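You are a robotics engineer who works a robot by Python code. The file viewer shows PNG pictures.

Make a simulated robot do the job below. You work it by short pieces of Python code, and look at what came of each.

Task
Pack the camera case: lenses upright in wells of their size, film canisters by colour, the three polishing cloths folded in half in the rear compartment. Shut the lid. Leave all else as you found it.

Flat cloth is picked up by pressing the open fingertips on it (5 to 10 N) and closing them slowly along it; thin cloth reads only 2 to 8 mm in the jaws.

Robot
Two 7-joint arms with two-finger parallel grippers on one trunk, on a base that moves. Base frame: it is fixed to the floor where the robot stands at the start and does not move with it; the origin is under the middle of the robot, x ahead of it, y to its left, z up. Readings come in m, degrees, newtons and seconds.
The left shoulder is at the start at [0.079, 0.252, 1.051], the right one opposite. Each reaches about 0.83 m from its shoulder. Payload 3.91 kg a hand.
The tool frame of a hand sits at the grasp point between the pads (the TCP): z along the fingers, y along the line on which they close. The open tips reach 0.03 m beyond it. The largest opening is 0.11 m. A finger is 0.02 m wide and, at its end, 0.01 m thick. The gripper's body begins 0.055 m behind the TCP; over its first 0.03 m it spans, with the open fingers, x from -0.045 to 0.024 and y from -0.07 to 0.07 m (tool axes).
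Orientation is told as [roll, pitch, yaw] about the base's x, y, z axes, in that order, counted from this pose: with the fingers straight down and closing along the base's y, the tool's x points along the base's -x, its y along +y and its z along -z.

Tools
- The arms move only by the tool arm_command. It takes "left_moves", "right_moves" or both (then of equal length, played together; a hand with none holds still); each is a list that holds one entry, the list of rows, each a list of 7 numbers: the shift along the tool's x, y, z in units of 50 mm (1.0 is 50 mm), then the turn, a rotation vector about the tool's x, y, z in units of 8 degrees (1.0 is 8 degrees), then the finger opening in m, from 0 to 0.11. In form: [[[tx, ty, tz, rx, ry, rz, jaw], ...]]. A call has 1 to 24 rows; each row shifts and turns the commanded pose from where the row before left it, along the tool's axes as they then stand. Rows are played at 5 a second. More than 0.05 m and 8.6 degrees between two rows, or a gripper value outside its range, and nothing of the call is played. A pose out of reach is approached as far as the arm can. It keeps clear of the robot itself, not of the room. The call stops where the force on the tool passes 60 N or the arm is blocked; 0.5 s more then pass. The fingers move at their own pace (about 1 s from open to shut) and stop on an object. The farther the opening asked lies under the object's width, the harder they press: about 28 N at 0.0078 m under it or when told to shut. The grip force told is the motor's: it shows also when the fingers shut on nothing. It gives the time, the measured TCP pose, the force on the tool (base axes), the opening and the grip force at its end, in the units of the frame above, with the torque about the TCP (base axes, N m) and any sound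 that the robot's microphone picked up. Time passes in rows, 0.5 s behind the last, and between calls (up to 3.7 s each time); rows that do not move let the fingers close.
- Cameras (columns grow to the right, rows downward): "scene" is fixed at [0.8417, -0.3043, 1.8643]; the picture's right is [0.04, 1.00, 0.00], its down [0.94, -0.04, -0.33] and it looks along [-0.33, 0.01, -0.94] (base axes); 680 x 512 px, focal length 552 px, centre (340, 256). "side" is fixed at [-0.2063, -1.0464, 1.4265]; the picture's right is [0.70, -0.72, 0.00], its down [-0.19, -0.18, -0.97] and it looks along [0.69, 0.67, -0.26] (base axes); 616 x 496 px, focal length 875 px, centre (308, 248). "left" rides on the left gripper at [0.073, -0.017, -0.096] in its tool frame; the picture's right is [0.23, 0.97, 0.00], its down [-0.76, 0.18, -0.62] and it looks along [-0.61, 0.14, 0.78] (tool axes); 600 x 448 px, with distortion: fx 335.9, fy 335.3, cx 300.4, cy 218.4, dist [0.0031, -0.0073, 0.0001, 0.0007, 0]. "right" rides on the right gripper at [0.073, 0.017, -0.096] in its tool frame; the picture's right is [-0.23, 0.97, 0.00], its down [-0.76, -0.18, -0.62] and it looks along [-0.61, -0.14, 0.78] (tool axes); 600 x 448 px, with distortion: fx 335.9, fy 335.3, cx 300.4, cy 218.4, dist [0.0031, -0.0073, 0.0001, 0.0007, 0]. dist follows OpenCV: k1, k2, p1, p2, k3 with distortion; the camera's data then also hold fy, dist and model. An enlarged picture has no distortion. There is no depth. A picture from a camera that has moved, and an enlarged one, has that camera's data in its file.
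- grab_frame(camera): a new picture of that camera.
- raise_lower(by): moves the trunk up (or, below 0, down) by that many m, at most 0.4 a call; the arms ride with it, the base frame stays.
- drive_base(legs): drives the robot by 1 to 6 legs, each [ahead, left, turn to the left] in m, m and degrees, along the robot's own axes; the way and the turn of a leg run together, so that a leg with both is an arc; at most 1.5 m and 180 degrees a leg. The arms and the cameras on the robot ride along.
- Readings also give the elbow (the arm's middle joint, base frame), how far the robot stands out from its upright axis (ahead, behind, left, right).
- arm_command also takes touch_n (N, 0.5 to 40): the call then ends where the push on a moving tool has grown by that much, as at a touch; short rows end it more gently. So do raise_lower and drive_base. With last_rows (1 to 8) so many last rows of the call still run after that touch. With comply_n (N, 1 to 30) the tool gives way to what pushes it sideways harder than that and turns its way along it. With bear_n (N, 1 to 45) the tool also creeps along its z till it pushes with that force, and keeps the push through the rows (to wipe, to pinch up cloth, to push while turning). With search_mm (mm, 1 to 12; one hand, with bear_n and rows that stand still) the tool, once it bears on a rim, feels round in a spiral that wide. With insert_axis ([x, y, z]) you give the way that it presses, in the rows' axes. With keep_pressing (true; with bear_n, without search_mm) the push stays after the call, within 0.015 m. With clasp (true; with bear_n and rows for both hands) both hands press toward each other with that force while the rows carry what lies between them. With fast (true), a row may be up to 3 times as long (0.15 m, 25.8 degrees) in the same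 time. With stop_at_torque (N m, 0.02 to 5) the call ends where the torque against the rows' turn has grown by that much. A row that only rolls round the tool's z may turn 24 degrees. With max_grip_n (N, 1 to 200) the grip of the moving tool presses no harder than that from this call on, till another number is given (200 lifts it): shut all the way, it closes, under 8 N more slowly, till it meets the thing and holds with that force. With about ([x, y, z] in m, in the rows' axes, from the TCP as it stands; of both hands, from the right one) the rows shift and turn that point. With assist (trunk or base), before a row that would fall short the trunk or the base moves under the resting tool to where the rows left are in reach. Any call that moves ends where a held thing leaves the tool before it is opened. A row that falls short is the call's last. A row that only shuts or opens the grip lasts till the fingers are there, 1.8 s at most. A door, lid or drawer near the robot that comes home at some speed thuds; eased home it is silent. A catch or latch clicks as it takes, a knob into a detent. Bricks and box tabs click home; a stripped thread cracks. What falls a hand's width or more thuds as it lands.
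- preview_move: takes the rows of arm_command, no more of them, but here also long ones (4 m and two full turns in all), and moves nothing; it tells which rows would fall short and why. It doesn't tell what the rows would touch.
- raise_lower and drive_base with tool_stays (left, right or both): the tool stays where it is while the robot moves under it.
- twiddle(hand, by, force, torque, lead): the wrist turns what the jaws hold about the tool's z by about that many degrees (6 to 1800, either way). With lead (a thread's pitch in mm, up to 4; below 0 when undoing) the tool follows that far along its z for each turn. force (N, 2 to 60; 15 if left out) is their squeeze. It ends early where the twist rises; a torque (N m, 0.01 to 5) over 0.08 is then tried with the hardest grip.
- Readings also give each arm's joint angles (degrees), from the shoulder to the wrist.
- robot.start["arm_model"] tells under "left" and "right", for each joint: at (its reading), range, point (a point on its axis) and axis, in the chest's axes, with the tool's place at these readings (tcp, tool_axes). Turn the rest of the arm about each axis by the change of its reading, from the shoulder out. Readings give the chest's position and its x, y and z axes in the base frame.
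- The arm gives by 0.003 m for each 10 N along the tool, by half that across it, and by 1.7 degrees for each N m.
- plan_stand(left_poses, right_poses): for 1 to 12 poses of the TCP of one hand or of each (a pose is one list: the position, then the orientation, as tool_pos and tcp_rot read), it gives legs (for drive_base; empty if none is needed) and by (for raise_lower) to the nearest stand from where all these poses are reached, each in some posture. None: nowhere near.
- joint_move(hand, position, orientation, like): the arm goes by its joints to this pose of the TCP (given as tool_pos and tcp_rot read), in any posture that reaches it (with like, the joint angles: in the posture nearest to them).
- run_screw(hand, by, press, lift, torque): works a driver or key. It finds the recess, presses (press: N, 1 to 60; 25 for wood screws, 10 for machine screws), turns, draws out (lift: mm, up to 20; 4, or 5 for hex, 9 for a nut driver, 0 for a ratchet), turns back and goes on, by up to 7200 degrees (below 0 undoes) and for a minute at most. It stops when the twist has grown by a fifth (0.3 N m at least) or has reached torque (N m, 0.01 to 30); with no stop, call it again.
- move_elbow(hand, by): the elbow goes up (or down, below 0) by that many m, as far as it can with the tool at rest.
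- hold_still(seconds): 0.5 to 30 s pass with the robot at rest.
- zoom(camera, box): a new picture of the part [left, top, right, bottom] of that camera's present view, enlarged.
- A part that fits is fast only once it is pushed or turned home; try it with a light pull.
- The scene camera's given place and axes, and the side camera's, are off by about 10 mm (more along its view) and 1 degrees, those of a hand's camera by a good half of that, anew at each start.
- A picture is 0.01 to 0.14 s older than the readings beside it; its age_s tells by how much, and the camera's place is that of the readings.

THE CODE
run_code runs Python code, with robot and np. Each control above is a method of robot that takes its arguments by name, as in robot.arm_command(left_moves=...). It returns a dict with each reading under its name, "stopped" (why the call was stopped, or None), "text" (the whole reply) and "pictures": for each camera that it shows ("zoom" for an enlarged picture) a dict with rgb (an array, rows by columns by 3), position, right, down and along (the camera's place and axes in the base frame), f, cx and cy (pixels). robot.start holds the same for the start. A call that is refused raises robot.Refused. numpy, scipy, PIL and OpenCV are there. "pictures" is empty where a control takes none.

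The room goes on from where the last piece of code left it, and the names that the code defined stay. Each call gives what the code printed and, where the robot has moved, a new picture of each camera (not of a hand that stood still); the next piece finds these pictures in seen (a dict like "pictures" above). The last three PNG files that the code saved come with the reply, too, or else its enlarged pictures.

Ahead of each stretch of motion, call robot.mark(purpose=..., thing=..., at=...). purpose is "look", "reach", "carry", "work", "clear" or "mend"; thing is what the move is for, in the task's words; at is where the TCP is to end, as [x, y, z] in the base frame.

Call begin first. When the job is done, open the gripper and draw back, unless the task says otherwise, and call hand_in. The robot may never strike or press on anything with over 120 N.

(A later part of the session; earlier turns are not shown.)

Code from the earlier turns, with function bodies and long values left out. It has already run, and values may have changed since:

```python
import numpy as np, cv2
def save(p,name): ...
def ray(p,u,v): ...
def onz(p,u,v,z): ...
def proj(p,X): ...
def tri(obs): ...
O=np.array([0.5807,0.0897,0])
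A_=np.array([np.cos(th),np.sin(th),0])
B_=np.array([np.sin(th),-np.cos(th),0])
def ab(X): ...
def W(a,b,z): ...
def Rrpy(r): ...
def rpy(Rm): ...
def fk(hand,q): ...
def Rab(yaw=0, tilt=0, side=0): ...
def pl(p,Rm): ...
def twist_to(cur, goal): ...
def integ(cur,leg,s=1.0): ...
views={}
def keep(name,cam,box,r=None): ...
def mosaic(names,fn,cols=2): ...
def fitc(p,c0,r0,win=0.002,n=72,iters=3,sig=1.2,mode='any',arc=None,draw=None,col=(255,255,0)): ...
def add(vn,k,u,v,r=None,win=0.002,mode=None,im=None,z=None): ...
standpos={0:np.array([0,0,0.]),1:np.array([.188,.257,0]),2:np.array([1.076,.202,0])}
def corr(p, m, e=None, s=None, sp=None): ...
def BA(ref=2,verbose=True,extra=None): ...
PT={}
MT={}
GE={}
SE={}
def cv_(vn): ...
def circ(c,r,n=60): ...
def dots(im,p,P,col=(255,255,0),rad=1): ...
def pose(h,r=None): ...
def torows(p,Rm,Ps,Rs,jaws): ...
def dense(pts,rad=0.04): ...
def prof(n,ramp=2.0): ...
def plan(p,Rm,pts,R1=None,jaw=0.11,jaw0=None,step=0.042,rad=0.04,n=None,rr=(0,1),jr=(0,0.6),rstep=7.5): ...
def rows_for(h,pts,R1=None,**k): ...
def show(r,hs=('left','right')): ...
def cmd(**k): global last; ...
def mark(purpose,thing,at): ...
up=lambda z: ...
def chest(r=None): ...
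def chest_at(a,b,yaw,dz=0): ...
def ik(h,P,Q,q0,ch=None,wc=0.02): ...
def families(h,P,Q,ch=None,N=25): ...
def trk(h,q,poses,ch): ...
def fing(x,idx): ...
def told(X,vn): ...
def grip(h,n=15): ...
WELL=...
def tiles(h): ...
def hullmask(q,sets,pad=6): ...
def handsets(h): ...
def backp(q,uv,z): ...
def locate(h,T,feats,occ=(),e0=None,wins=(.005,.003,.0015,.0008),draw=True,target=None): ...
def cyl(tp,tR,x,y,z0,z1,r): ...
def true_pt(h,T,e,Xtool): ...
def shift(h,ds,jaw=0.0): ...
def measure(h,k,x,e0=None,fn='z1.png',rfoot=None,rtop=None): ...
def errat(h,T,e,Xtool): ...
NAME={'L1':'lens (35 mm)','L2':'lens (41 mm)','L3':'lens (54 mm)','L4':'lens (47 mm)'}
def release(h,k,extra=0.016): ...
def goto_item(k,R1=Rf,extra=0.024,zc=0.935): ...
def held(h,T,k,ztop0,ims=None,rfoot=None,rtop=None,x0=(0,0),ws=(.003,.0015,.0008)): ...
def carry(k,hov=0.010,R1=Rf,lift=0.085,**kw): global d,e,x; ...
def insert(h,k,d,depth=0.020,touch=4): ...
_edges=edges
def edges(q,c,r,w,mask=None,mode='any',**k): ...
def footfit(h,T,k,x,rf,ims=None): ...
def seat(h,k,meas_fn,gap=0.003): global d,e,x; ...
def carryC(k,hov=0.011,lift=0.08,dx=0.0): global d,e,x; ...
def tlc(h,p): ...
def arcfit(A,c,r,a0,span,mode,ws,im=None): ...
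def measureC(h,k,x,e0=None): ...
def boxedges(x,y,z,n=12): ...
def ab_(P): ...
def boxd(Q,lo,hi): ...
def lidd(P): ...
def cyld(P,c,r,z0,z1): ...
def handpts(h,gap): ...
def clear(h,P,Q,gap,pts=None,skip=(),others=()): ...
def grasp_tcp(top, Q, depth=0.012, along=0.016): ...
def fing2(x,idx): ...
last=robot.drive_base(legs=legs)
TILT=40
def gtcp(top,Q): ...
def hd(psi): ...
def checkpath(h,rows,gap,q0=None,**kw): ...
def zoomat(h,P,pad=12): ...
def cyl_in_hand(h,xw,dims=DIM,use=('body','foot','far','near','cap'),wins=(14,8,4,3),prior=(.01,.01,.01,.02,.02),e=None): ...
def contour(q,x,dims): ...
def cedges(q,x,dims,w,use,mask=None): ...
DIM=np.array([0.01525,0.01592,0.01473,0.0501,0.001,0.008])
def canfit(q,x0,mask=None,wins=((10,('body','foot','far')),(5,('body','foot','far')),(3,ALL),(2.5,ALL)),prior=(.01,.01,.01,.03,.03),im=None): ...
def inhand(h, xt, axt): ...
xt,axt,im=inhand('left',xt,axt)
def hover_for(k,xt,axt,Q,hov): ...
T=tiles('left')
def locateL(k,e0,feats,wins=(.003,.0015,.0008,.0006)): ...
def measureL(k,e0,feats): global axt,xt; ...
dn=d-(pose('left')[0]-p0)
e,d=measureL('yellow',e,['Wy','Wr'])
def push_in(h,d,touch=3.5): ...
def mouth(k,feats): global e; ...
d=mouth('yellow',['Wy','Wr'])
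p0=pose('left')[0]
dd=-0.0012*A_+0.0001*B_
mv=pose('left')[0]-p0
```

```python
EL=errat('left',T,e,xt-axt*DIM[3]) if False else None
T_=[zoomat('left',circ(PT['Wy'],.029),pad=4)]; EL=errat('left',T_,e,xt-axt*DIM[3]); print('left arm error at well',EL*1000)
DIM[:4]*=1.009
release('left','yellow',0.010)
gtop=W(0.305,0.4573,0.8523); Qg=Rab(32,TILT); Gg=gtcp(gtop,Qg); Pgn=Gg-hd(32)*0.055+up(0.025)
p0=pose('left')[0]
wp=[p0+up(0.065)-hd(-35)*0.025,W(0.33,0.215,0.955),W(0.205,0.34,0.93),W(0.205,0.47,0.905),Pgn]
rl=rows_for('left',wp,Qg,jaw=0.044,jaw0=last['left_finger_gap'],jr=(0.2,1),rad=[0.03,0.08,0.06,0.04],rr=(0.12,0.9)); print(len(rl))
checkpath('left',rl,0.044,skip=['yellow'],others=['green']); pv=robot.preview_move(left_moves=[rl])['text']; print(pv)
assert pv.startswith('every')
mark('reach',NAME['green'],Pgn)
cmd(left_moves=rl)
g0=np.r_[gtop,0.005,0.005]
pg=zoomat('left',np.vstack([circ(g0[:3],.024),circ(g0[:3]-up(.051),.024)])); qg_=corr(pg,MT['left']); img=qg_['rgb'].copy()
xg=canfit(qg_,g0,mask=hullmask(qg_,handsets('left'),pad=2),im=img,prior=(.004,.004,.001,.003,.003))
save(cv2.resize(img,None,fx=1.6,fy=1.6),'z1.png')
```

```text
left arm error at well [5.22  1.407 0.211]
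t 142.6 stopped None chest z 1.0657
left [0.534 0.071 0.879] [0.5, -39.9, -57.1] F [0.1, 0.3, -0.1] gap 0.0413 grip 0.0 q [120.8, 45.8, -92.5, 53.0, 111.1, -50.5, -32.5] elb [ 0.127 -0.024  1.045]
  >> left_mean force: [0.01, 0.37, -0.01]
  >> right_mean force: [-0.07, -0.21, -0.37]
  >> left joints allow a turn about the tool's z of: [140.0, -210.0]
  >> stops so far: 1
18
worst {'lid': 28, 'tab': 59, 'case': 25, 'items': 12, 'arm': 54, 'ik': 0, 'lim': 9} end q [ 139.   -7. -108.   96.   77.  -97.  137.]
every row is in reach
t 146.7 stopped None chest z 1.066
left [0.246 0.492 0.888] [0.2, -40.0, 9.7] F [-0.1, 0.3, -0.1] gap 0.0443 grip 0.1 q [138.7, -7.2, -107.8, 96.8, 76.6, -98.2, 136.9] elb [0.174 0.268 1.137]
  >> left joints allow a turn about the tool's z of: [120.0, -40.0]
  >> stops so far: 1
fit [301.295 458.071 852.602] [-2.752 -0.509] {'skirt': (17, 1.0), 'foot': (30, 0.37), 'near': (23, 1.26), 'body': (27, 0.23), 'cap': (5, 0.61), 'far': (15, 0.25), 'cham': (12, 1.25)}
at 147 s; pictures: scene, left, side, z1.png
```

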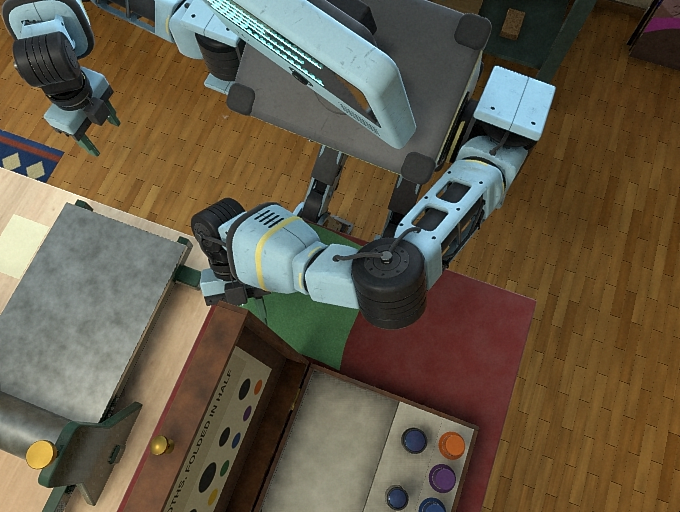

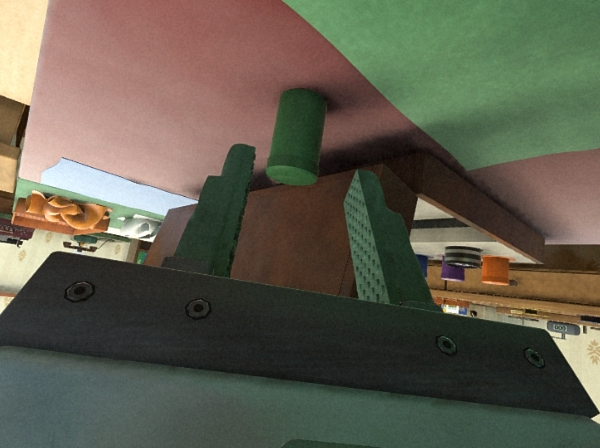

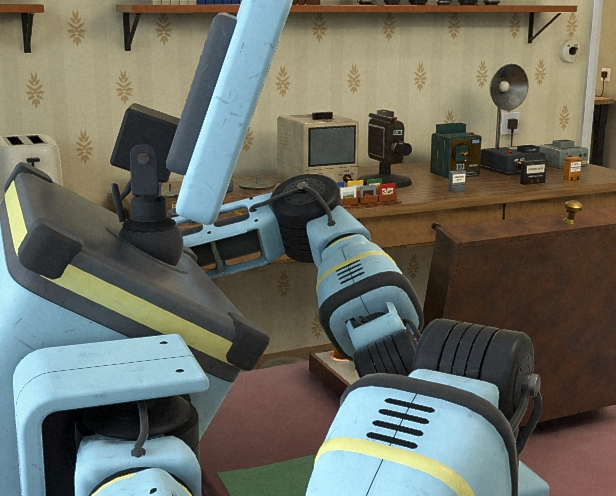

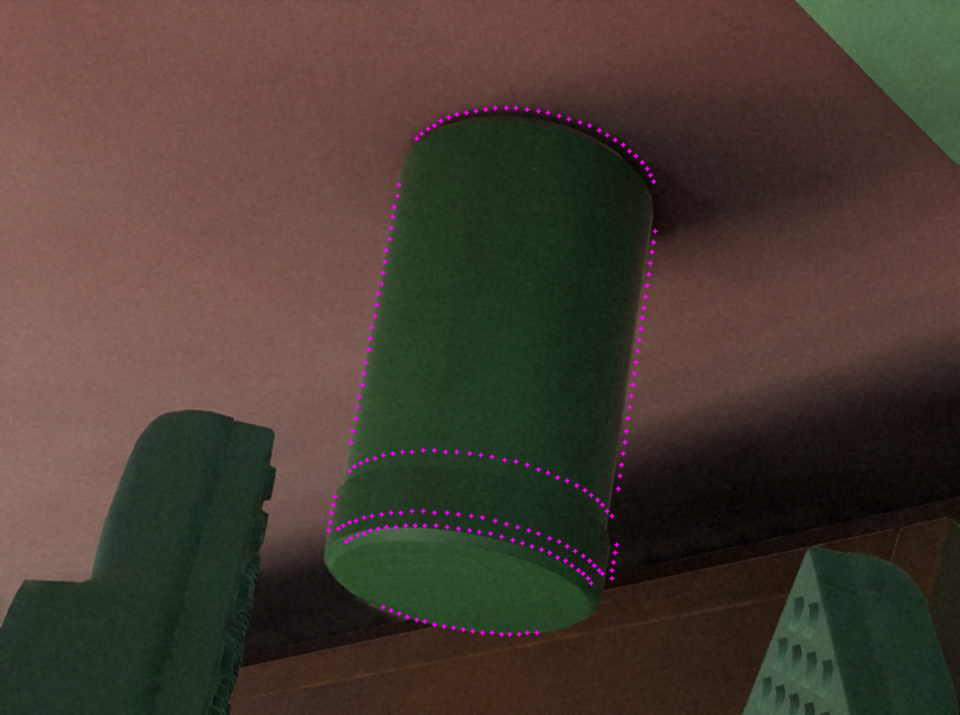

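```python
img=qg_['rgb'].copy()
xg=canfit(qg_,np.r_[W(0.305,0.4565,0.8525),0.005,0.003],mask=hullmask(qg_,handsets('left'),pad=2),im=img,prior=(.003,.003,.0005,.0005,.0005),wins=((6,('body','far')),(4,('body','far','cham','cap')),(3,('body','far','cham','cap','near'))))
assert np.linalg.norm(xg[:3]-gtop)<0.005
Gg=gtcp(xg[:3],Qg)
rl=rows_for('left',[Gg-Qg[:,2]*0.02-hd(32)*0.01,Gg],Qg,jaw=0.044,step=0.015,rad=0.02); checkpath('left',rl,0.044)
mark('reach',NAME['green'],Gg)
cmd(left_moves=rl,touch_n=4)
tp,tR=pose('left')
xt,axt,im=inhand('left',tR.T@(xg[:3]-tp),tR.T@np.array([0.005,0.003,1])); mosaic([img,im],'z1.png')
```

```text
fit [306.345 454.724 851.441] [0.014 0.187] {'near': (29, 0.2), 'body': (48, 0.22), 'cap': (10, 1.09), 'far': (18, 0.13), 'cham': (30, 0.19)}
worst {'lid': 7, 'tab': 34, 'case': 58, 'items': 261, 'arm': 19, 'ik': 0, 'lim': 16} end q [ 134.   -1. -110.   94.   69.  -95.  131.]
t 149.7 stopped None chest z 1.0659
left [0.296 0.46  0.861] [0.1, -40.0, 9.7] F [0.4, 0.0, -0.1] gap 0.0443 grip 0.0 q [135.6, -2.0, -111.8, 94.3, 71.0, -93.2, 131.7] elb [0.185 0.238 1.119]
  >> left joints allow a turn about the tool's z of: [300.0, -50.0]
  >> stops so far: 1
fit [303.913 456.337 851.289] [-2.305 -0.507] {'skirt': (14, 1.25), 'foot': (29, 0.31), 'body': (47, 0.47), 'near': (22, 0.49), 'cap': (10, 0.63), 'far': (18, 0.24), 'cham': (11, 0.92)}
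top in tool [-0.921 -0.911 12.926] foot in tool [29.953 -0.882 52.954]
at 150 s; pictures: scene, left, side, z1.png
```

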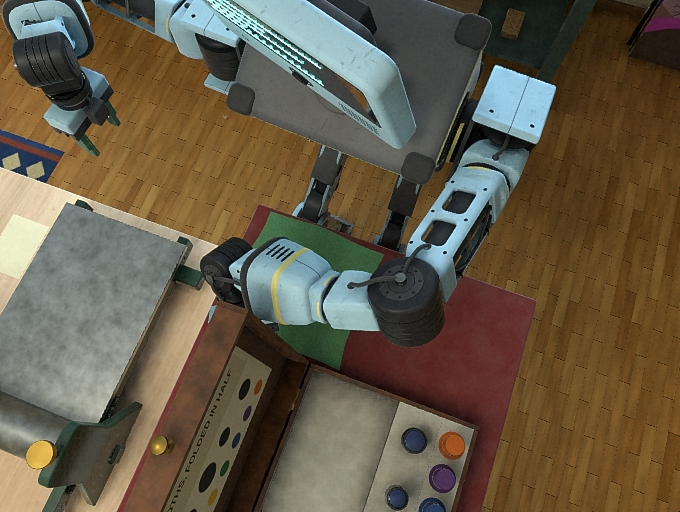

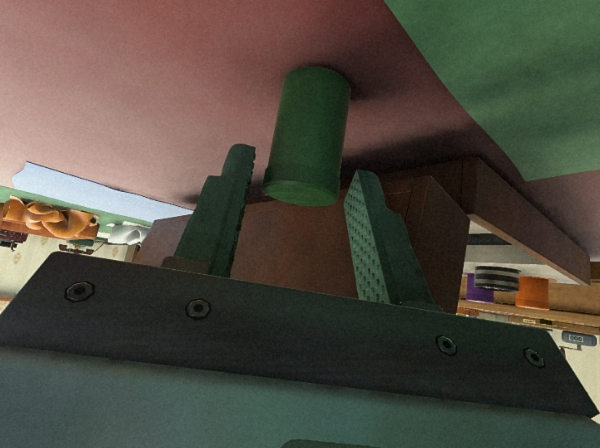

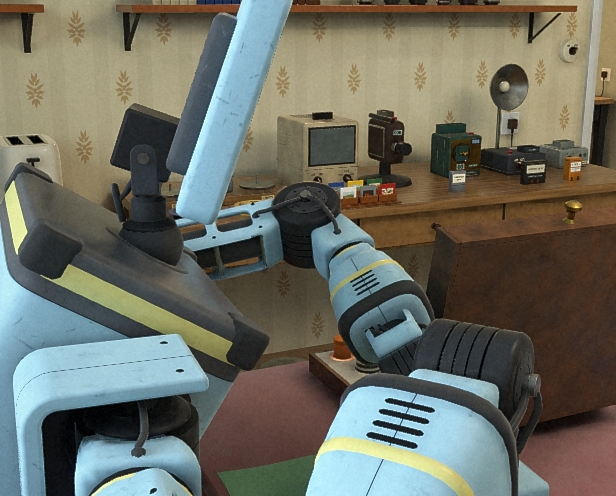

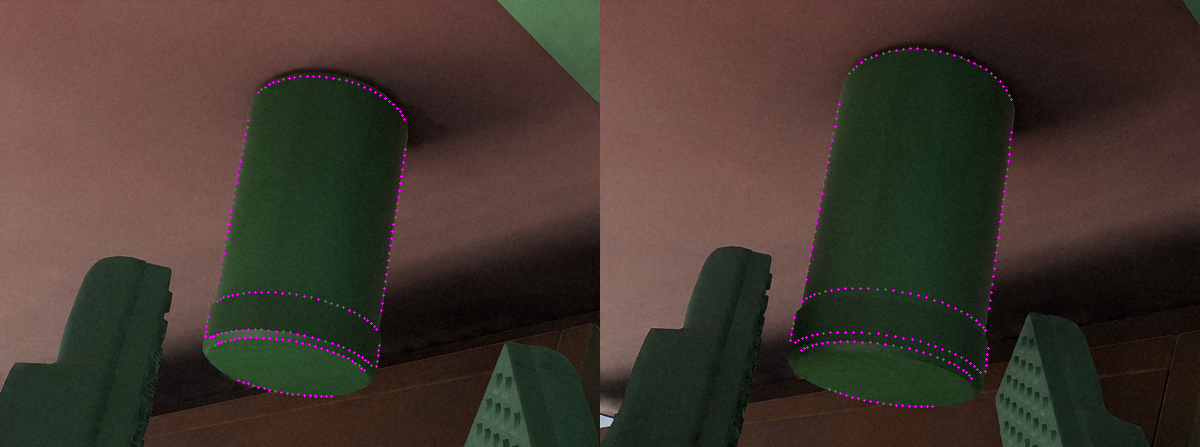

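```python
mark('reach',NAME['green'],tp); grip('left'); assert 0.029<last['left_finger_gap']<0.033
tp,tR=pose('left'); xt=np.array([-0.0022,0,0.0148]); axt=tR.T@np.array([0.003,0.003,1]); axt/=np.linalg.norm(axt)
Qp=Rab(-32,TILT)
H=hover_for('green',xt,axt,Qp,0.02)-EL; p0=tp
wp=[p0-hd(32)*0.012+up(0.012),p0-hd(32)*0.095+up(0.04),W(0.205,0.34,0.93),W(0.32,0.20,0.955),H+up(0.045)-hd(-32)*0.015,H]
rl=rows_for('left',wp,Qp,jaw=0.0,rad=[0.01,0.03,0.06,0.08,0.03],rr=(0.15,0.85)); print(len(rl))
checkpath('left',rl,0.032); pv=robot.preview_move(left_moves=[rl])['text']; print(pv)
Pe=gtcp(PT['Wg']+up(.033),Qp); print(clear('left',Pe,Qp,0.042))
assert pv.startswith('every')
mark('carry',NAME['green']+' to its well',H)
cmd(left_moves=rl)
e,d=measureL('green',e,['Wg','Wy'])
```

```text
t 150.7 stopped None chest z 1.066
left [0.296 0.461 0.861] [-0.4, -39.9, 10.0] F [0.3, -0.2, 0.2] gap 0.0311 grip 13.3 q [135.6, -1.9, -111.7, 94.4, 70.8, -93.0, 131.9] elb [0.185 0.237 1.118]
  >> left_mean force: [0.28, 0.04, 0.05]
  >> right_mean force: [-0.07, -0.26, -0.26]
  >> left joints allow a turn about the tool's z of: [300.0, -50.0]
  >> stops so far: 1
18
worst {'lid': 15, 'tab': 43, 'case': 48, 'items': 35, 'arm': 26, 'ik': 0, 'lim': 6} end q [105.  55. -61.  75.  85. -63. -14.]
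every row is in reach
{'lid': 253, 'tab': 50, 'case': 10, 'items': 12}
t 154.8 stopped None chest z 1.0637
left [0.48  0.072 0.914] [-0.1, -40.0, -53.5] F [0.2, 0.3, -0.3] gap 0.0311 grip 13.2 q [134.9, 56.9, -107.9, 75.8, 108.4, -45.2, -15.6] elb [ 0.079 -0.071  1.087]
  >> left joints allow a turn about the tool's z of: [150.0, -200.0]
  >> stops so far: 1
fit [489.196  76.795 905.55 ] [0.341 0.028] {'skirt': (20, 0.36), 'foot': (30, 0.61), 'body': (39, 0.24), 'near': (23, 0.13), 'far': (16, 0.22), 'cham': (20, 0.14)}
top in tool [-1.867  0.757 13.248] foot in tool [30.747  0.568 51.87 ]
e [ 4.627  0.781 -0.423] [ 0.134 -0.455  0.237] {'Wg': (50, 0.03, 0.06), 'Wy': (32, 0.01, 0.08)}
green foot->well mm (a,b,z) [  1.041   1.466 -20.532]
true tilt [-0.066  0.14 ]
at 155 s; pictures: scene, left, side, z1.png
```

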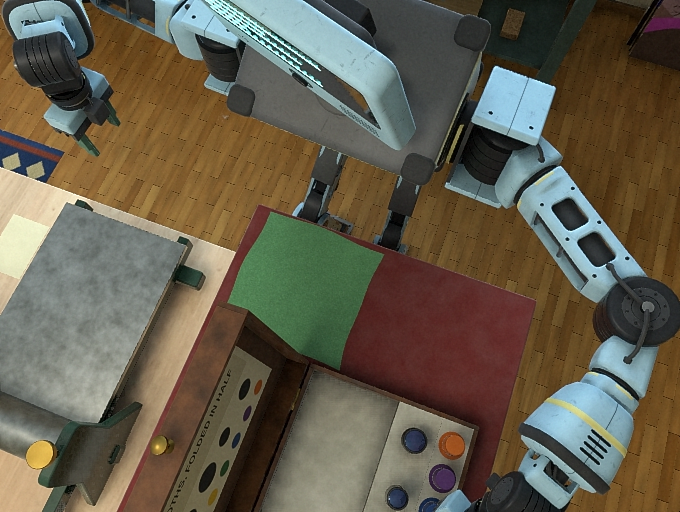

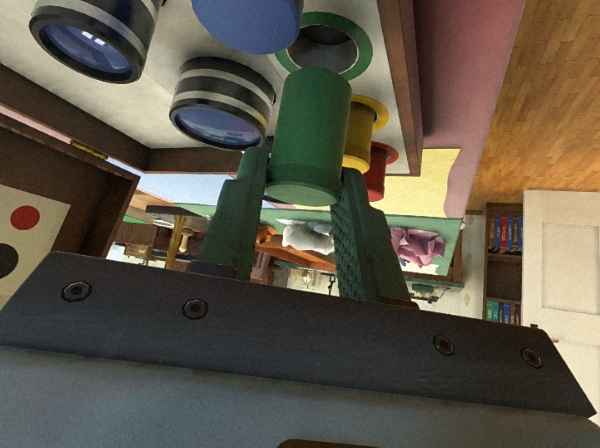

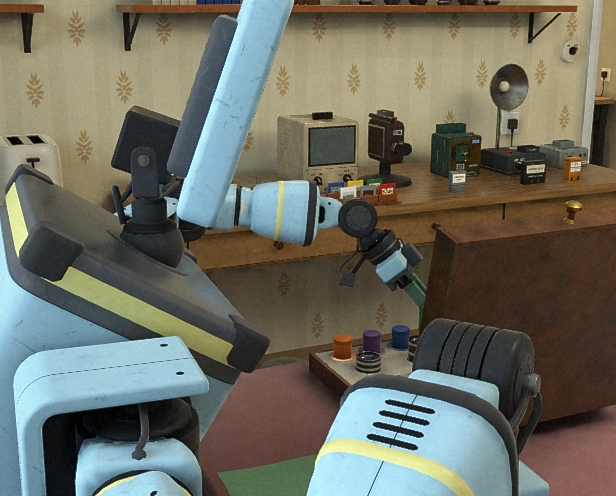

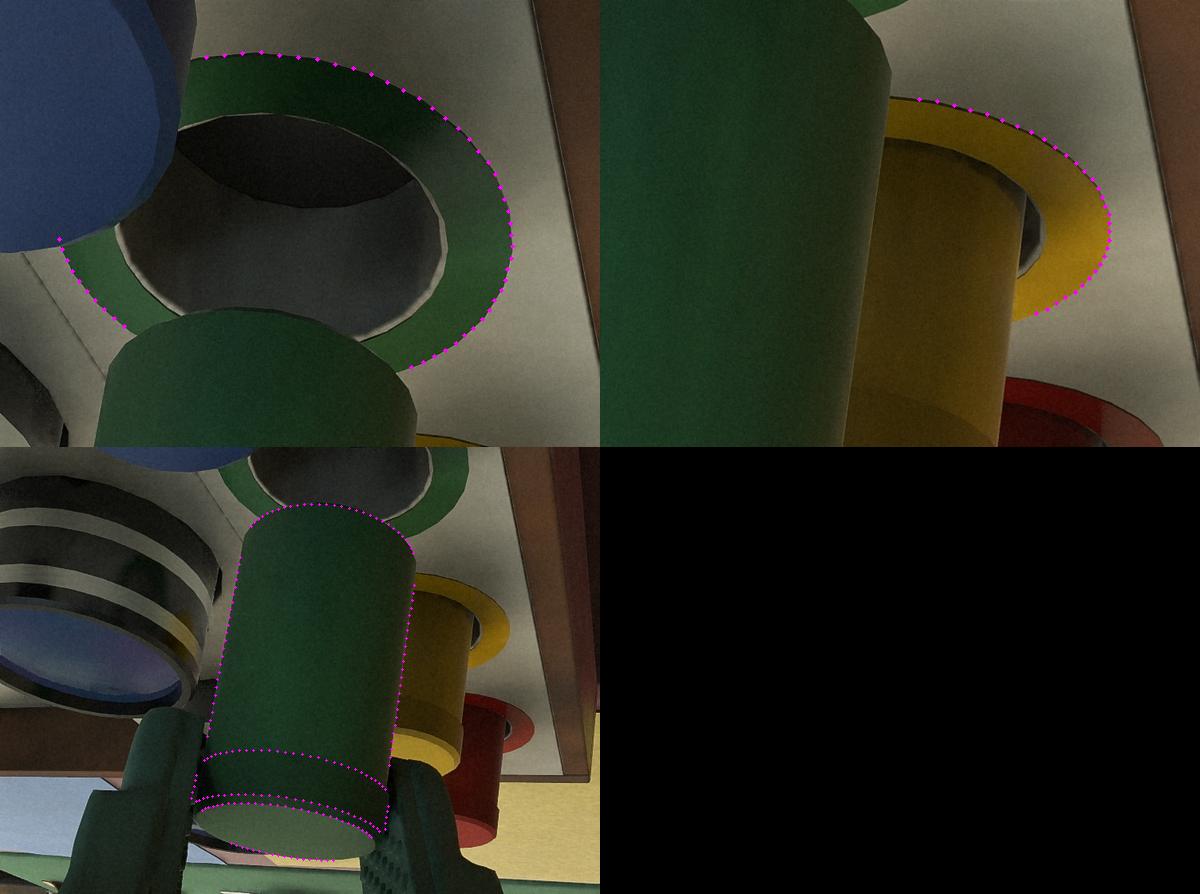

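```python
p0=pose('left')[0]; mark('carry',NAME['green']+' into its well',p0+d-up(.018))
dz=d[2]+0.003
cmd(left_moves=shift('left',[[d[0]*.7,d[1]*.7,dz*.35],[d[0]*.3,d[1]*.3,dz*.4],[0,0,dz*.25]]))
dn=d-(pose('left')[0]-p0); print('residual by arm',np.array([dn@A_,dn@B_,dn[2]])*1000)
e,d=measureL('green',e,['Wg','Wy'])
print(clear('left',pose('left')[0]+d-up(.018),pose('left')[1],0.042))
```

```text
t 155.8 stopped None chest z 1.0637
left [0.481 0.073 0.897] [-0.1, -40.0, -53.5] F [0.0, 0.3, -0.4] gap 0.0311 grip 12.8 q [132.7, 56.7, -107.6, 75.5, 108.0, -43.5, -16.0] elb [ 0.082 -0.07   1.08 ]
  >> left joints allow a turn about the tool's z of: [150.0, -200.0]
  >> stops so far: 1
residual by arm [ 0.11   0.763 -3.232]
fit [489.61   77.142 888.202] [-0.2    1.208] {'skirt': (3, 0.42), 'foot': (26, 0.51), 'body': (38, 0.22), 'near': (1, 1.21), 'far': (18, 0.04), 'cham': (4, 0.46)}
top in tool [-1.356  0.789 12.883] foot in tool [30.394  0.366 52.217]
e [4.678 2.144 0.953] [ 0.037 -0.094  0.163] {'Wg': (39, 0.03, 0.05), 'Wy': (40, -0.01, 0.05)}
green foot->well mm (a,b,z) [ 0.789  1.106 -4.14 ]
true tilt [-0.714 -0.973]
{'lid': 247, 'tab': 48, 'case': 8, 'items': 10}
at 156 s; pictures: scene, left, side, z1.png
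```

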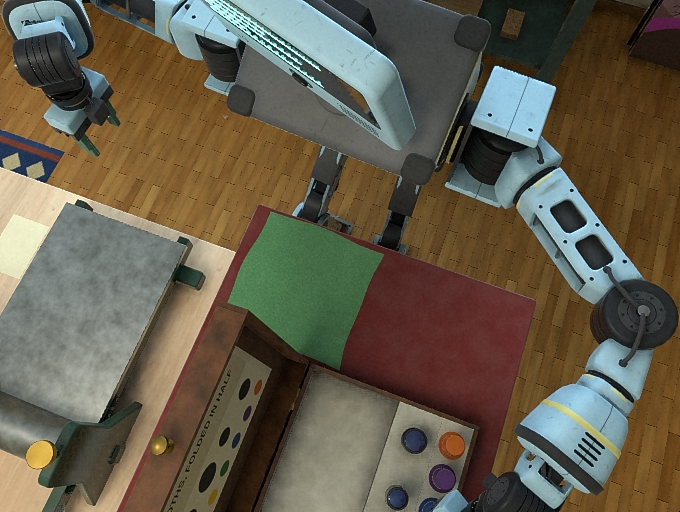

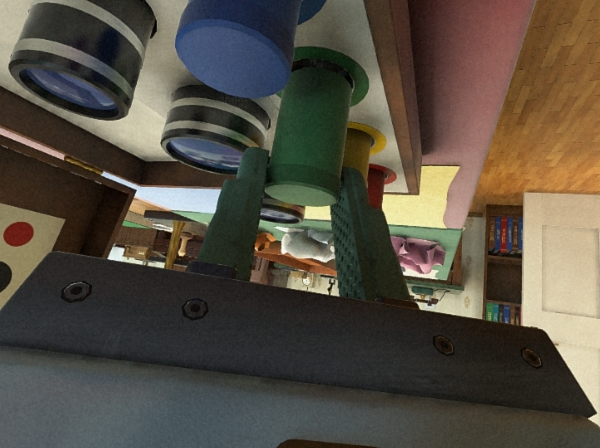

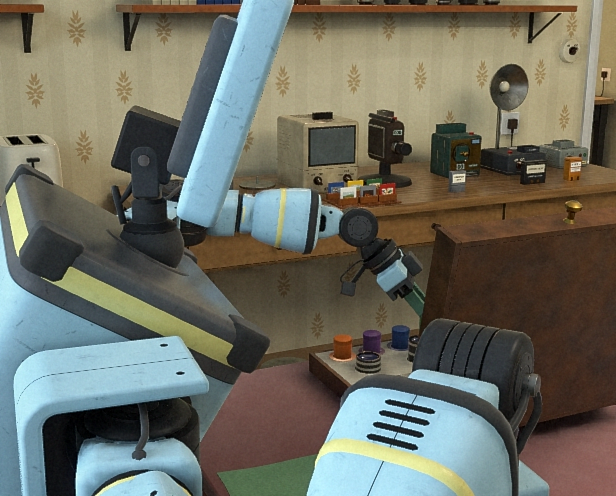

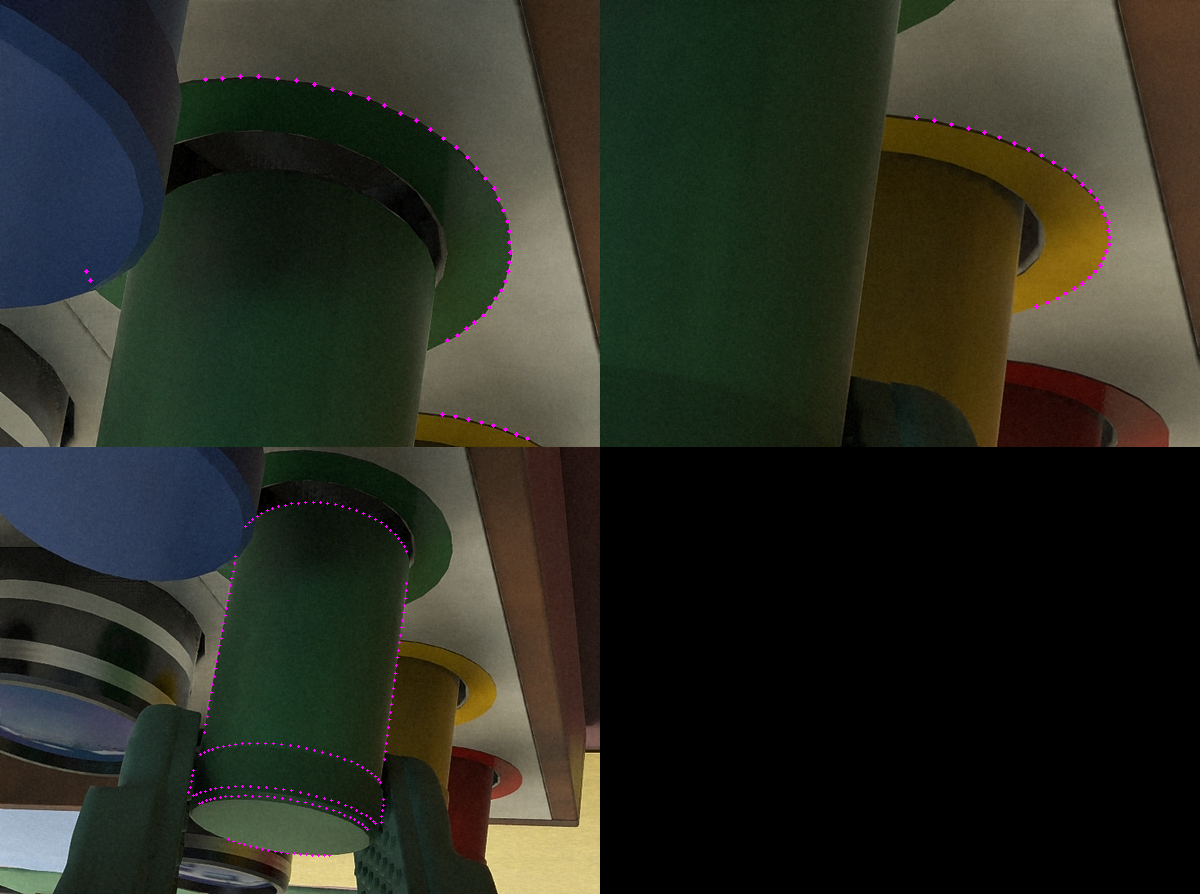

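```python
s=push_in('left',0.25*d+0.75*dn)
```

```text
t 157.7 stopped stopped in row 5 (left hand): the force on the tool changed by as much as was asked; the commanded pose now lies on the row's line, as far along as the tool got chest z 1.066
left [0.482 0.074 0.878] [-0.2, -40.0, -53.4] F [0.3, 0.2, 0.4] gap 0.0311 grip 12.8 q [130.6, 56.2, -108.5, 75.1, 108.5, -40.7, -16.8] elb [ 0.084 -0.069  1.074]
  >> left joints allow a turn about the tool's z of: [150.0, -210.0]
  >> stops so far: 1
  >> stopped in row 5 (left hand): the force on the tool changed by as much as was asked; the commanded pose now lies on the row's line, as far along as the tool got
moved [ -0.1  -1.2 -19.5] asked [-0.058 -0.892 -3.459] in by mm 16.041186115084454
at 158 s; pictures: scene, left, side, z2.png
```

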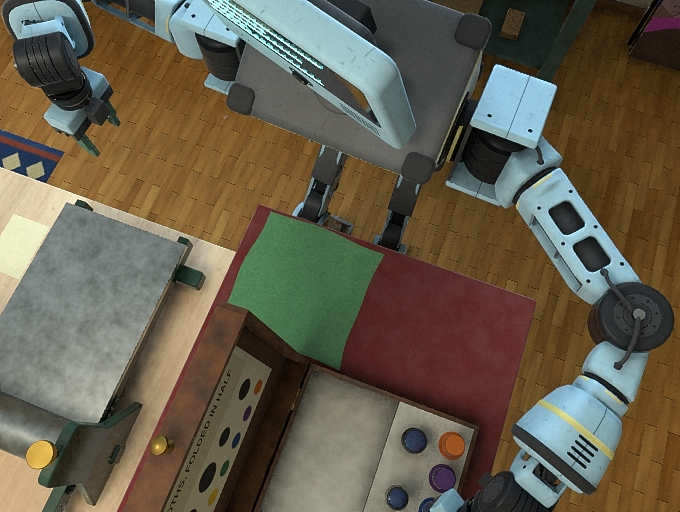

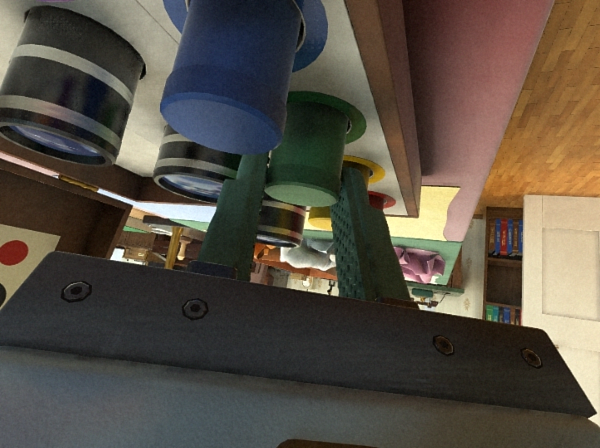

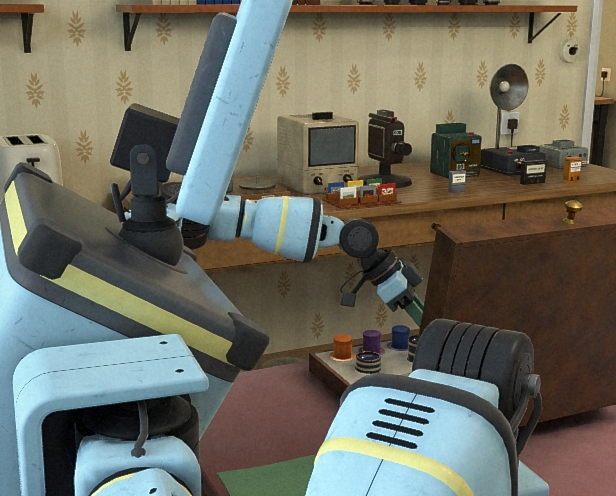

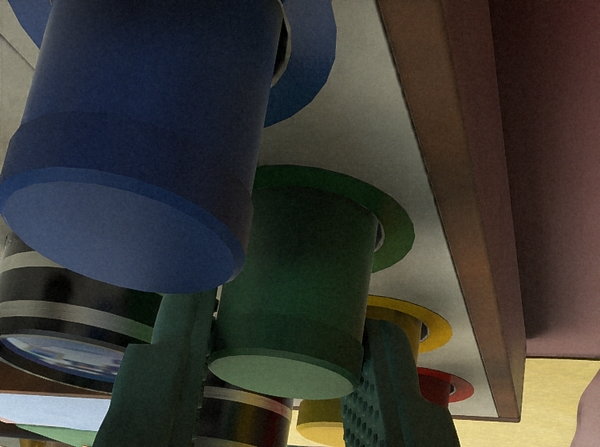

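```python
def ortho(q,z,ar,br,res=0.001):
    aa=np.arange(ar[0],ar[1],res); bb=np.arange(br[1],br[0],-res); Aa,Bb=np.meshgrid(aa,bb)
    P=O+Aa.reshape(-1,1)*A_+Bb.reshape(-1,1)*B_+np.array([0,0,z]); uv=proj(q,P)-0.5
    uv[(P-q['position'])@q['along']<0.02]=-10
    im=cv2.remap(q['rgb'],uv[:,0].reshape(Aa.shape).astype(np.float32),uv[:,1].reshape(Aa.shape).astype(np.float32),cv2.INTER_LINEAR)
    im=im[:,::-1].copy()   # as seen from the front: a grows to the left, b upward
    for a in np.arange(np.ceil(ar[0]*20)/20,ar[1],0.05):
        xx=int((ar[1]-a)/res); cv2.line(im,(xx,im.shape[0]-8),(xx,im.shape[0]),(255,255,255),1); cv2.putText(im,'%.2f'%a,(xx-14,im.shape[0]-10),0,.35,(255,255,255),1)
        for b in np.arange(np.ceil(br[0]*20)/20,br[1],0.05): cv2.circle(im,(xx,int((br[1]-b)/res)),1,(255,255,255),-1)
    for b in np.arange(np.ceil(br[0]*20)/20,br[1],0.05): cv2.putText(im,'%.2f'%b,(2,int((br[1]-b)/res)+3),0,.35,(255,255,255),1)
    return im
ZT=PT['w4'][2]-0.0362; ZF=PT['w4'][2]; print(ZT,ZF)
pz=keep('gc','scene',[210,190,410,380]); q=corr(pz,MT['scene'])
qr=cv_('Zr')
print('scene',[ab(onz(q,u,v,ZT+.001))[:2] for u,v in ((234,58),(540,174),(419,486))])
print('right',[ab(onz(qr,u,v,ZT+.001))[:2] for u,v in ((106,66),(435,117),(347,346),(93,316))])
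mosaic([ortho(q,ZT+.001,(-.03,.33),(.25,.62),.0007),ortho(qr,ZT+.001,(-.03,.33),(.25,.62),.0007)],'z1.png')
meas_=None
q3=corr(views['l3b'],MT['left'],GE['l3']); q2=corr(views['l2d'],MT['left'],GE['l2'],SE[2],standpos[2])
mosaic([ortho(q3,ZT+.001,(.6,1.0),(-.05,.62),.001),ortho(q2,ZF,(.25,.7),(0,.42),.001),ortho(q2,ZT+.007,(.25,.7),(0,.42),.001)],'z2.png',3)
```

```text
0.7983663995171126 0.8345663995171126
scene [array([0.015, 0.557]), array([0.02 , 0.306]), array([0.268, 0.308])]
right [array([0.014, 0.559]), array([0.019, 0.305]), array([0.272, 0.307]), array([0.264, 0.562])]
at 158 s; pictures: z1.png, z2.png
```

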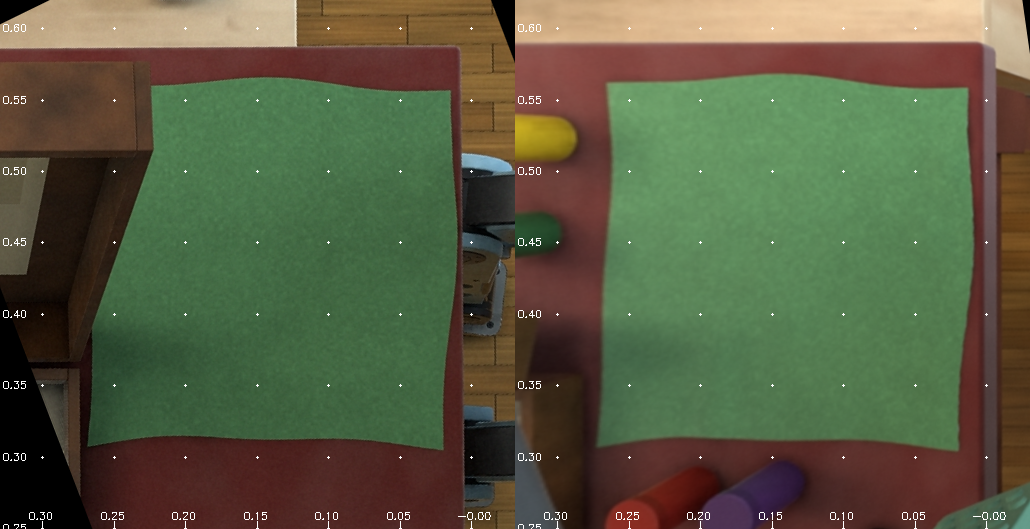

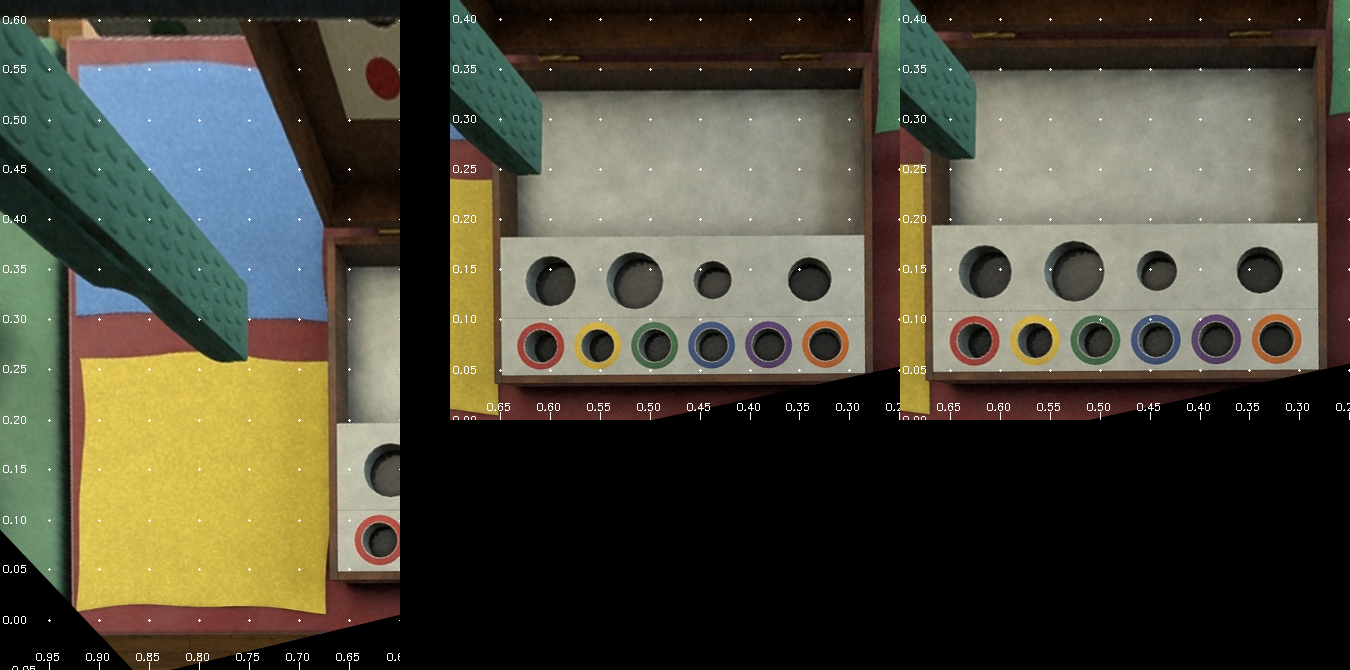

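```python
release('left','green',0.010)
QL,QR=Rab(-90),Rab(90)
HLp=W(0.1425-0.003,0.345,0.872); HRp=W(0.1385-0.002,0.535,0.872)
p0=pose('left')[0]
rl=rows_for('left',[p0+up(0.07)-hd(-32)*0.015,W(0.2,0.28,0.95),HLp+up(0.05),HLp],QL,jaw=0.05,jaw0=last['left_finger_gap'],jr=(0.2,1),rad=[0.03,0.08,0.04],rr=(0.12,0.85))
n=len(rl); rr_=rows_for('right',[W(0.10,0.72,0.95),HRp+up(0.04),HRp],QR,jaw=0.05,n=n,rad=[0.08,0.04]); print(n)
checkpath('left',rl,0.044,skip=['green']); checkpath('right',rr_,0.05)
print(robot.preview_move(left_moves=[rl],right_moves=[rr_])['text'])
pL,RL=pose('left'); pR,RR=pose('right')
zs=[0.92,0.872,0.83,0.96,1.0,1.03]
def atz(P,z): P=P.copy(); P[2]=z; return P
print(robot.preview_move(left_moves=[torows(pL,RL,[p0+up(.08),W(0.2,0.28,0.95)]+[atz(HLp,z) for z in zs],[RL,QL]+[QL]*6,[.05]*8)],right_moves=[torows(pR,RR,[pR,W(0.10,0.72,0.95)]+[atz(HRp,z) for z in zs],[QR]*8,[.05]*8)])['text'])
```

```text
t 158.2 stopped None chest z 1.066
left [0.482 0.074 0.877] [-0.2, -40.0, -53.4] F [0.1, 0.1, -0.1] gap 0.0411 grip 0.1 q [130.6, 56.3, -108.5, 75.1, 108.4, -40.7, -16.8] elb [ 0.084 -0.069  1.074]
  >> left_mean force: [0.23, 0.25, -0.07]
  >> right_mean force: [-0.16, -0.14, -0.47]
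  >> left joints allow a turn about the tool's z of: [150.0, -210.0]
  >> stops so far: 1
15
worst {'lid': 77, 'tab': 45, 'case': 25, 'items': 19, 'arm': 98, 'ik': 0, 'lim': 13} end q [130.  33. -96. 131.  93. -84.  10.]
worst {'lid': 106, 'tab': 45, 'case': 191, 'items': 381, 'arm': 108, 'ik': -10, 'lim': 0} end q [-56. 147.  90. 129.  91. -89.   3.]
every row is in reach
every row is in reach
at 158 s; pictures: scene, left, side
```

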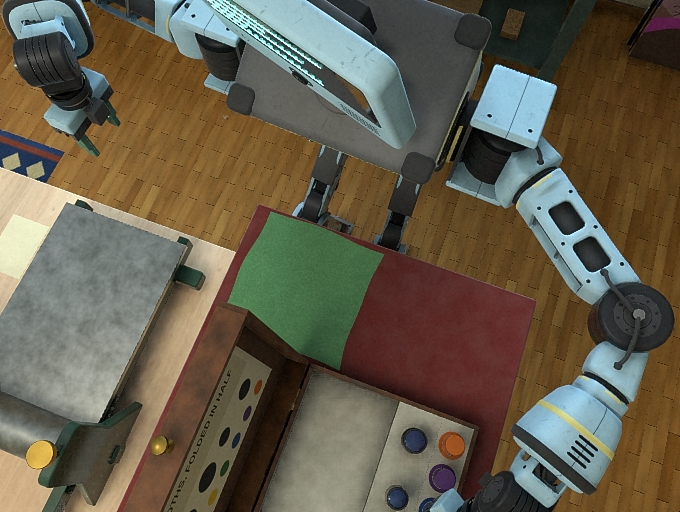

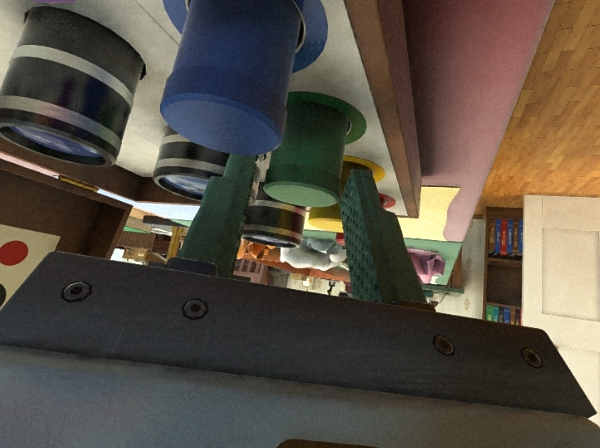

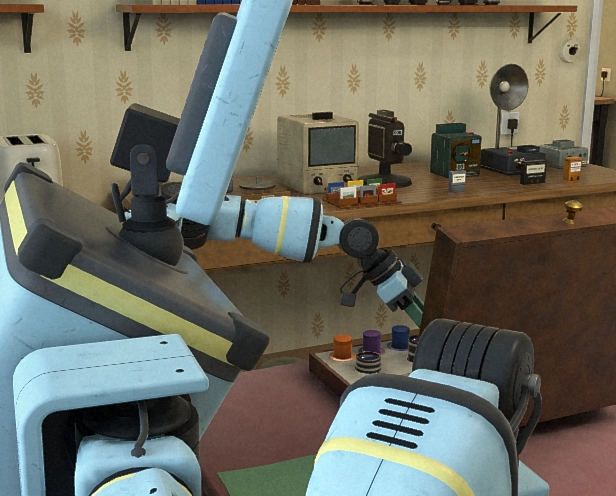

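```python
rr_=rows_for('right',[W(0.135,0.76,0.925),HRp+up(0.025),HRp],QR,jaw=0.05,n=n,rad=[0.08,0.03])
checkpath('right',rr_,0.05); pv=robot.preview_move(left_moves=[rl],right_moves=[rr_])['text']; assert pv.startswith('every'),pv
mark('reach','green polishing cloth',HLp)
cmd(left_moves=rl,right_moves=rr_)
def handortho(ar,br,z,res=0.0007,fn='z1.png'):
    ims=[]
    for h in('left','right'):
        p=dict(robot.zoom(camera=h,box=[0,0,600,448])['pictures']['zoom']); im=ortho(corr(p,MT[h]),z,ar,br,res)
        for g in('left','right'):
            c=ab(pose(g)[0]); cv2.drawMarker(im,(int((ar[1]-c[0])/res),int((br[1]-c[1])/res)),(255,0,255),0,14,1)
        ims.append(im)
    mosaic(ims,fn)
handortho((-.03,.33),(.25,.62),0.802)
```

```text
worst {'lid': 106, 'tab': 45, 'case': 191, 'items': 381, 'arm': 109, 'ik': -10, 'lim': 0} end q [-56. 147.  90. 129.  91. -89.   3.]
t 161.7 stopped None chest z 1.0663
left [0.138 0.343 0.87 ] [0.1, 0.2, -112.3] F [-0.3, -0.2, -0.2] gap 0.0501 grip 0.0 q [142.2, 31.3, -108.8, 131.1, 97.5, -73.2, 8.7] elb [0.155 0.048 1.147]
right [0.137 0.535 0.872] [0.0, 0.1, 67.9] F [-0.3, 0.3, -0.4] gap 0.0497 grip 0.1 q [113.8, 29.8, -79.9, 127.6, 87.3, -99.3, 4.0] elb [0.127 0.839 1.014]
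  >> left joints allow a turn about the tool's z of: [180.0, -170.0]
  >> right joints allow a turn about the tool's z of: [170.0, -170.0]
  >> stops so far: 1
at 162 s; pictures: scene, right, left, side, z1.png
```

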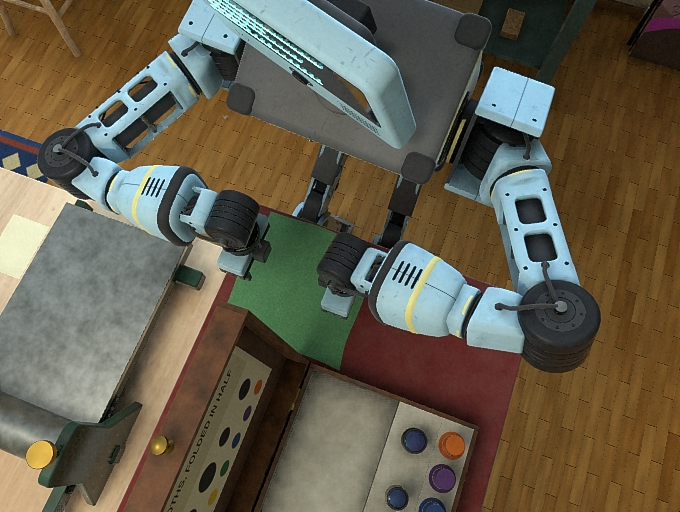

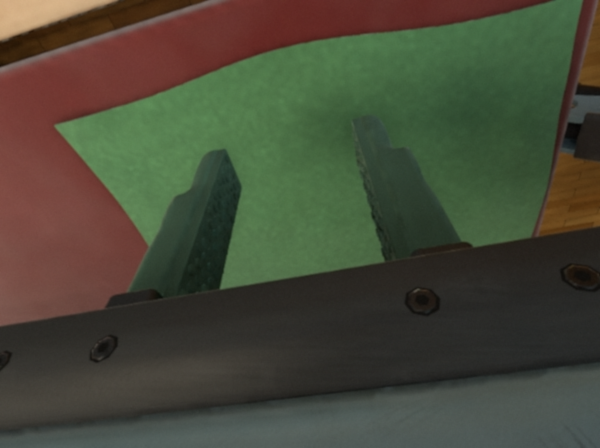

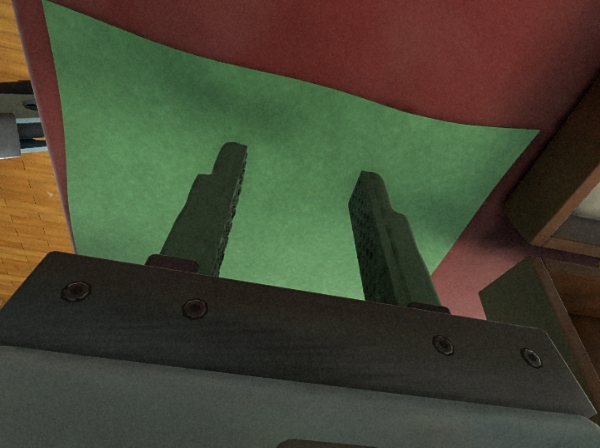

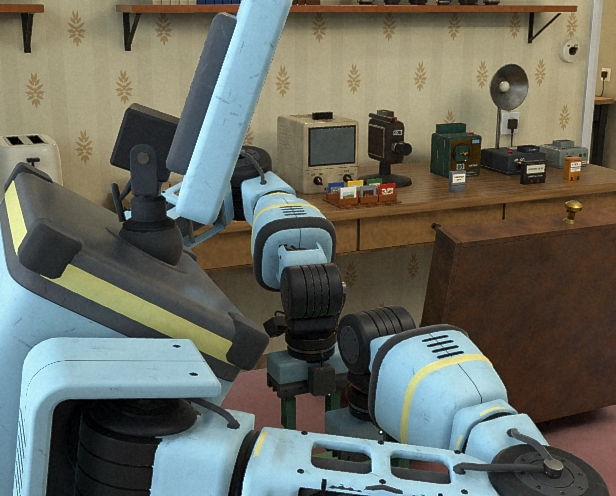

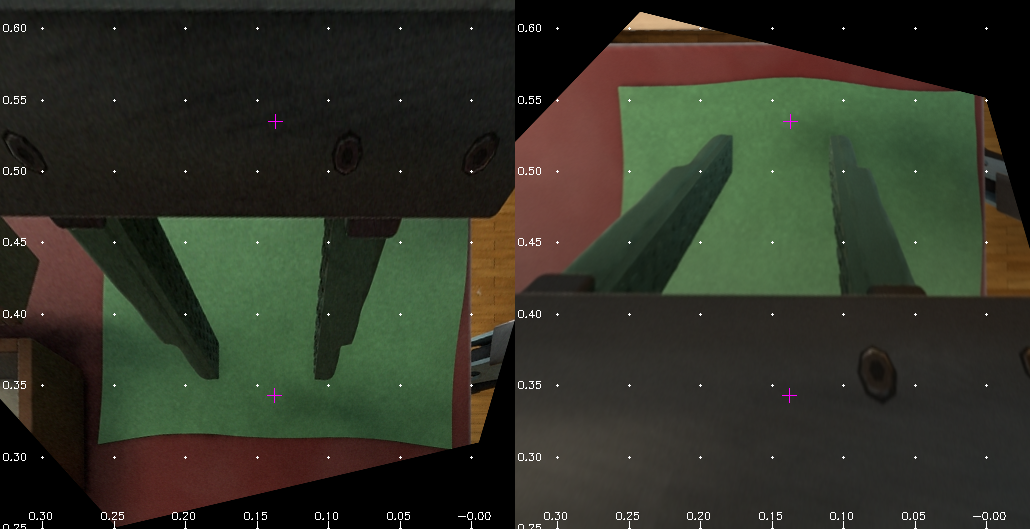

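```python
def both(dL,dR,jaw):
    return dict(left_moves=shift('left',dL,jaw),right_moves=shift('right',dR,jaw))
def pinch(j0=0.05,bear=7):
    js=[j0]*6+list(np.arange(j0-0.005,0.004,-0.005))+[0.0,0.0]
    rows=[[0,0,0,0,0,0,float(j)] for j in js]
    return cmd(left_moves=rows,right_moves=[list(r_) for r_ in rows],bear_n=bear,max_grip_n=200)
pL=pose('left')[0]; pR=pose('right')[0]
dL=-0.0025*A_+0.002*B_+up(0.838-pL[2]); dR=-0.005*A_+up(0.838-pR[2])
mark('reach','green polishing cloth',pL+dL-up(.008))
cmd(**both([dL*.35,dL*.4,dL*.25],[dR*.35,dR*.4,dR*.25],0.05))
mark('work','pinch up the green polishing cloth',pL+dL-up(.008))
pinch()
```

```text
t 162.7 stopped None chest z 1.0664
left [0.136 0.345 0.838] [0.0, 0.1, -112.4] F [0.2, 0.2, -0.3] gap 0.0501 grip 0.1 q [139.1, 29.9, -112.1, 131.0, 92.1, -70.5, 10.8] elb [0.163 0.055 1.131]
right [0.132 0.535 0.838] [-0.1, 0.0, 67.9] F [-0.4, -0.2, -0.3] gap 0.0497 grip 0.0 q [110.1, 30.3, -83.0, 128.4, 81.8, -97.1, 4.0] elb [0.123 0.842 0.994]
  >> left joints allow a turn about the tool's z of: [180.0, -160.0]
  >> right joints allow a turn about the tool's z of: [170.0, -170.0]
  >> stops so far: 1
t 171.2 stopped None chest z 1.0665
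left [0.135 0.346 0.831] [0.1, 0.2, -112.2] F [1.0, 0.4, 7.6] gap 0.0022 grip 27.2 q [138.0, 29.6, -112.5, 130.8, 90.6, -70.4, 11.5] elb [0.164 0.056 1.125]
right [0.131 0.535 0.831] [0.0, 0.1, 68.0] F [-2.0, -1.0, 7.2] gap 0.003 grip 3.5 q [109.4, 30.3, -83.6, 128.1, 80.9, -96.9, 3.6] elb [0.121 0.842 0.99 ]
  >> left_mean force: [0.46, 0.37, 6.68]
  >> right_mean force: [-1.57, -0.43, 6.69]
  >> left joints allow a turn about the tool's z of: [180.0, -160.0]
  >> right joints allow a turn about the tool's z of: [170.0, -170.0]
  >> stops so far: 1
at 171 s; pictures: scene, right, left, side
```

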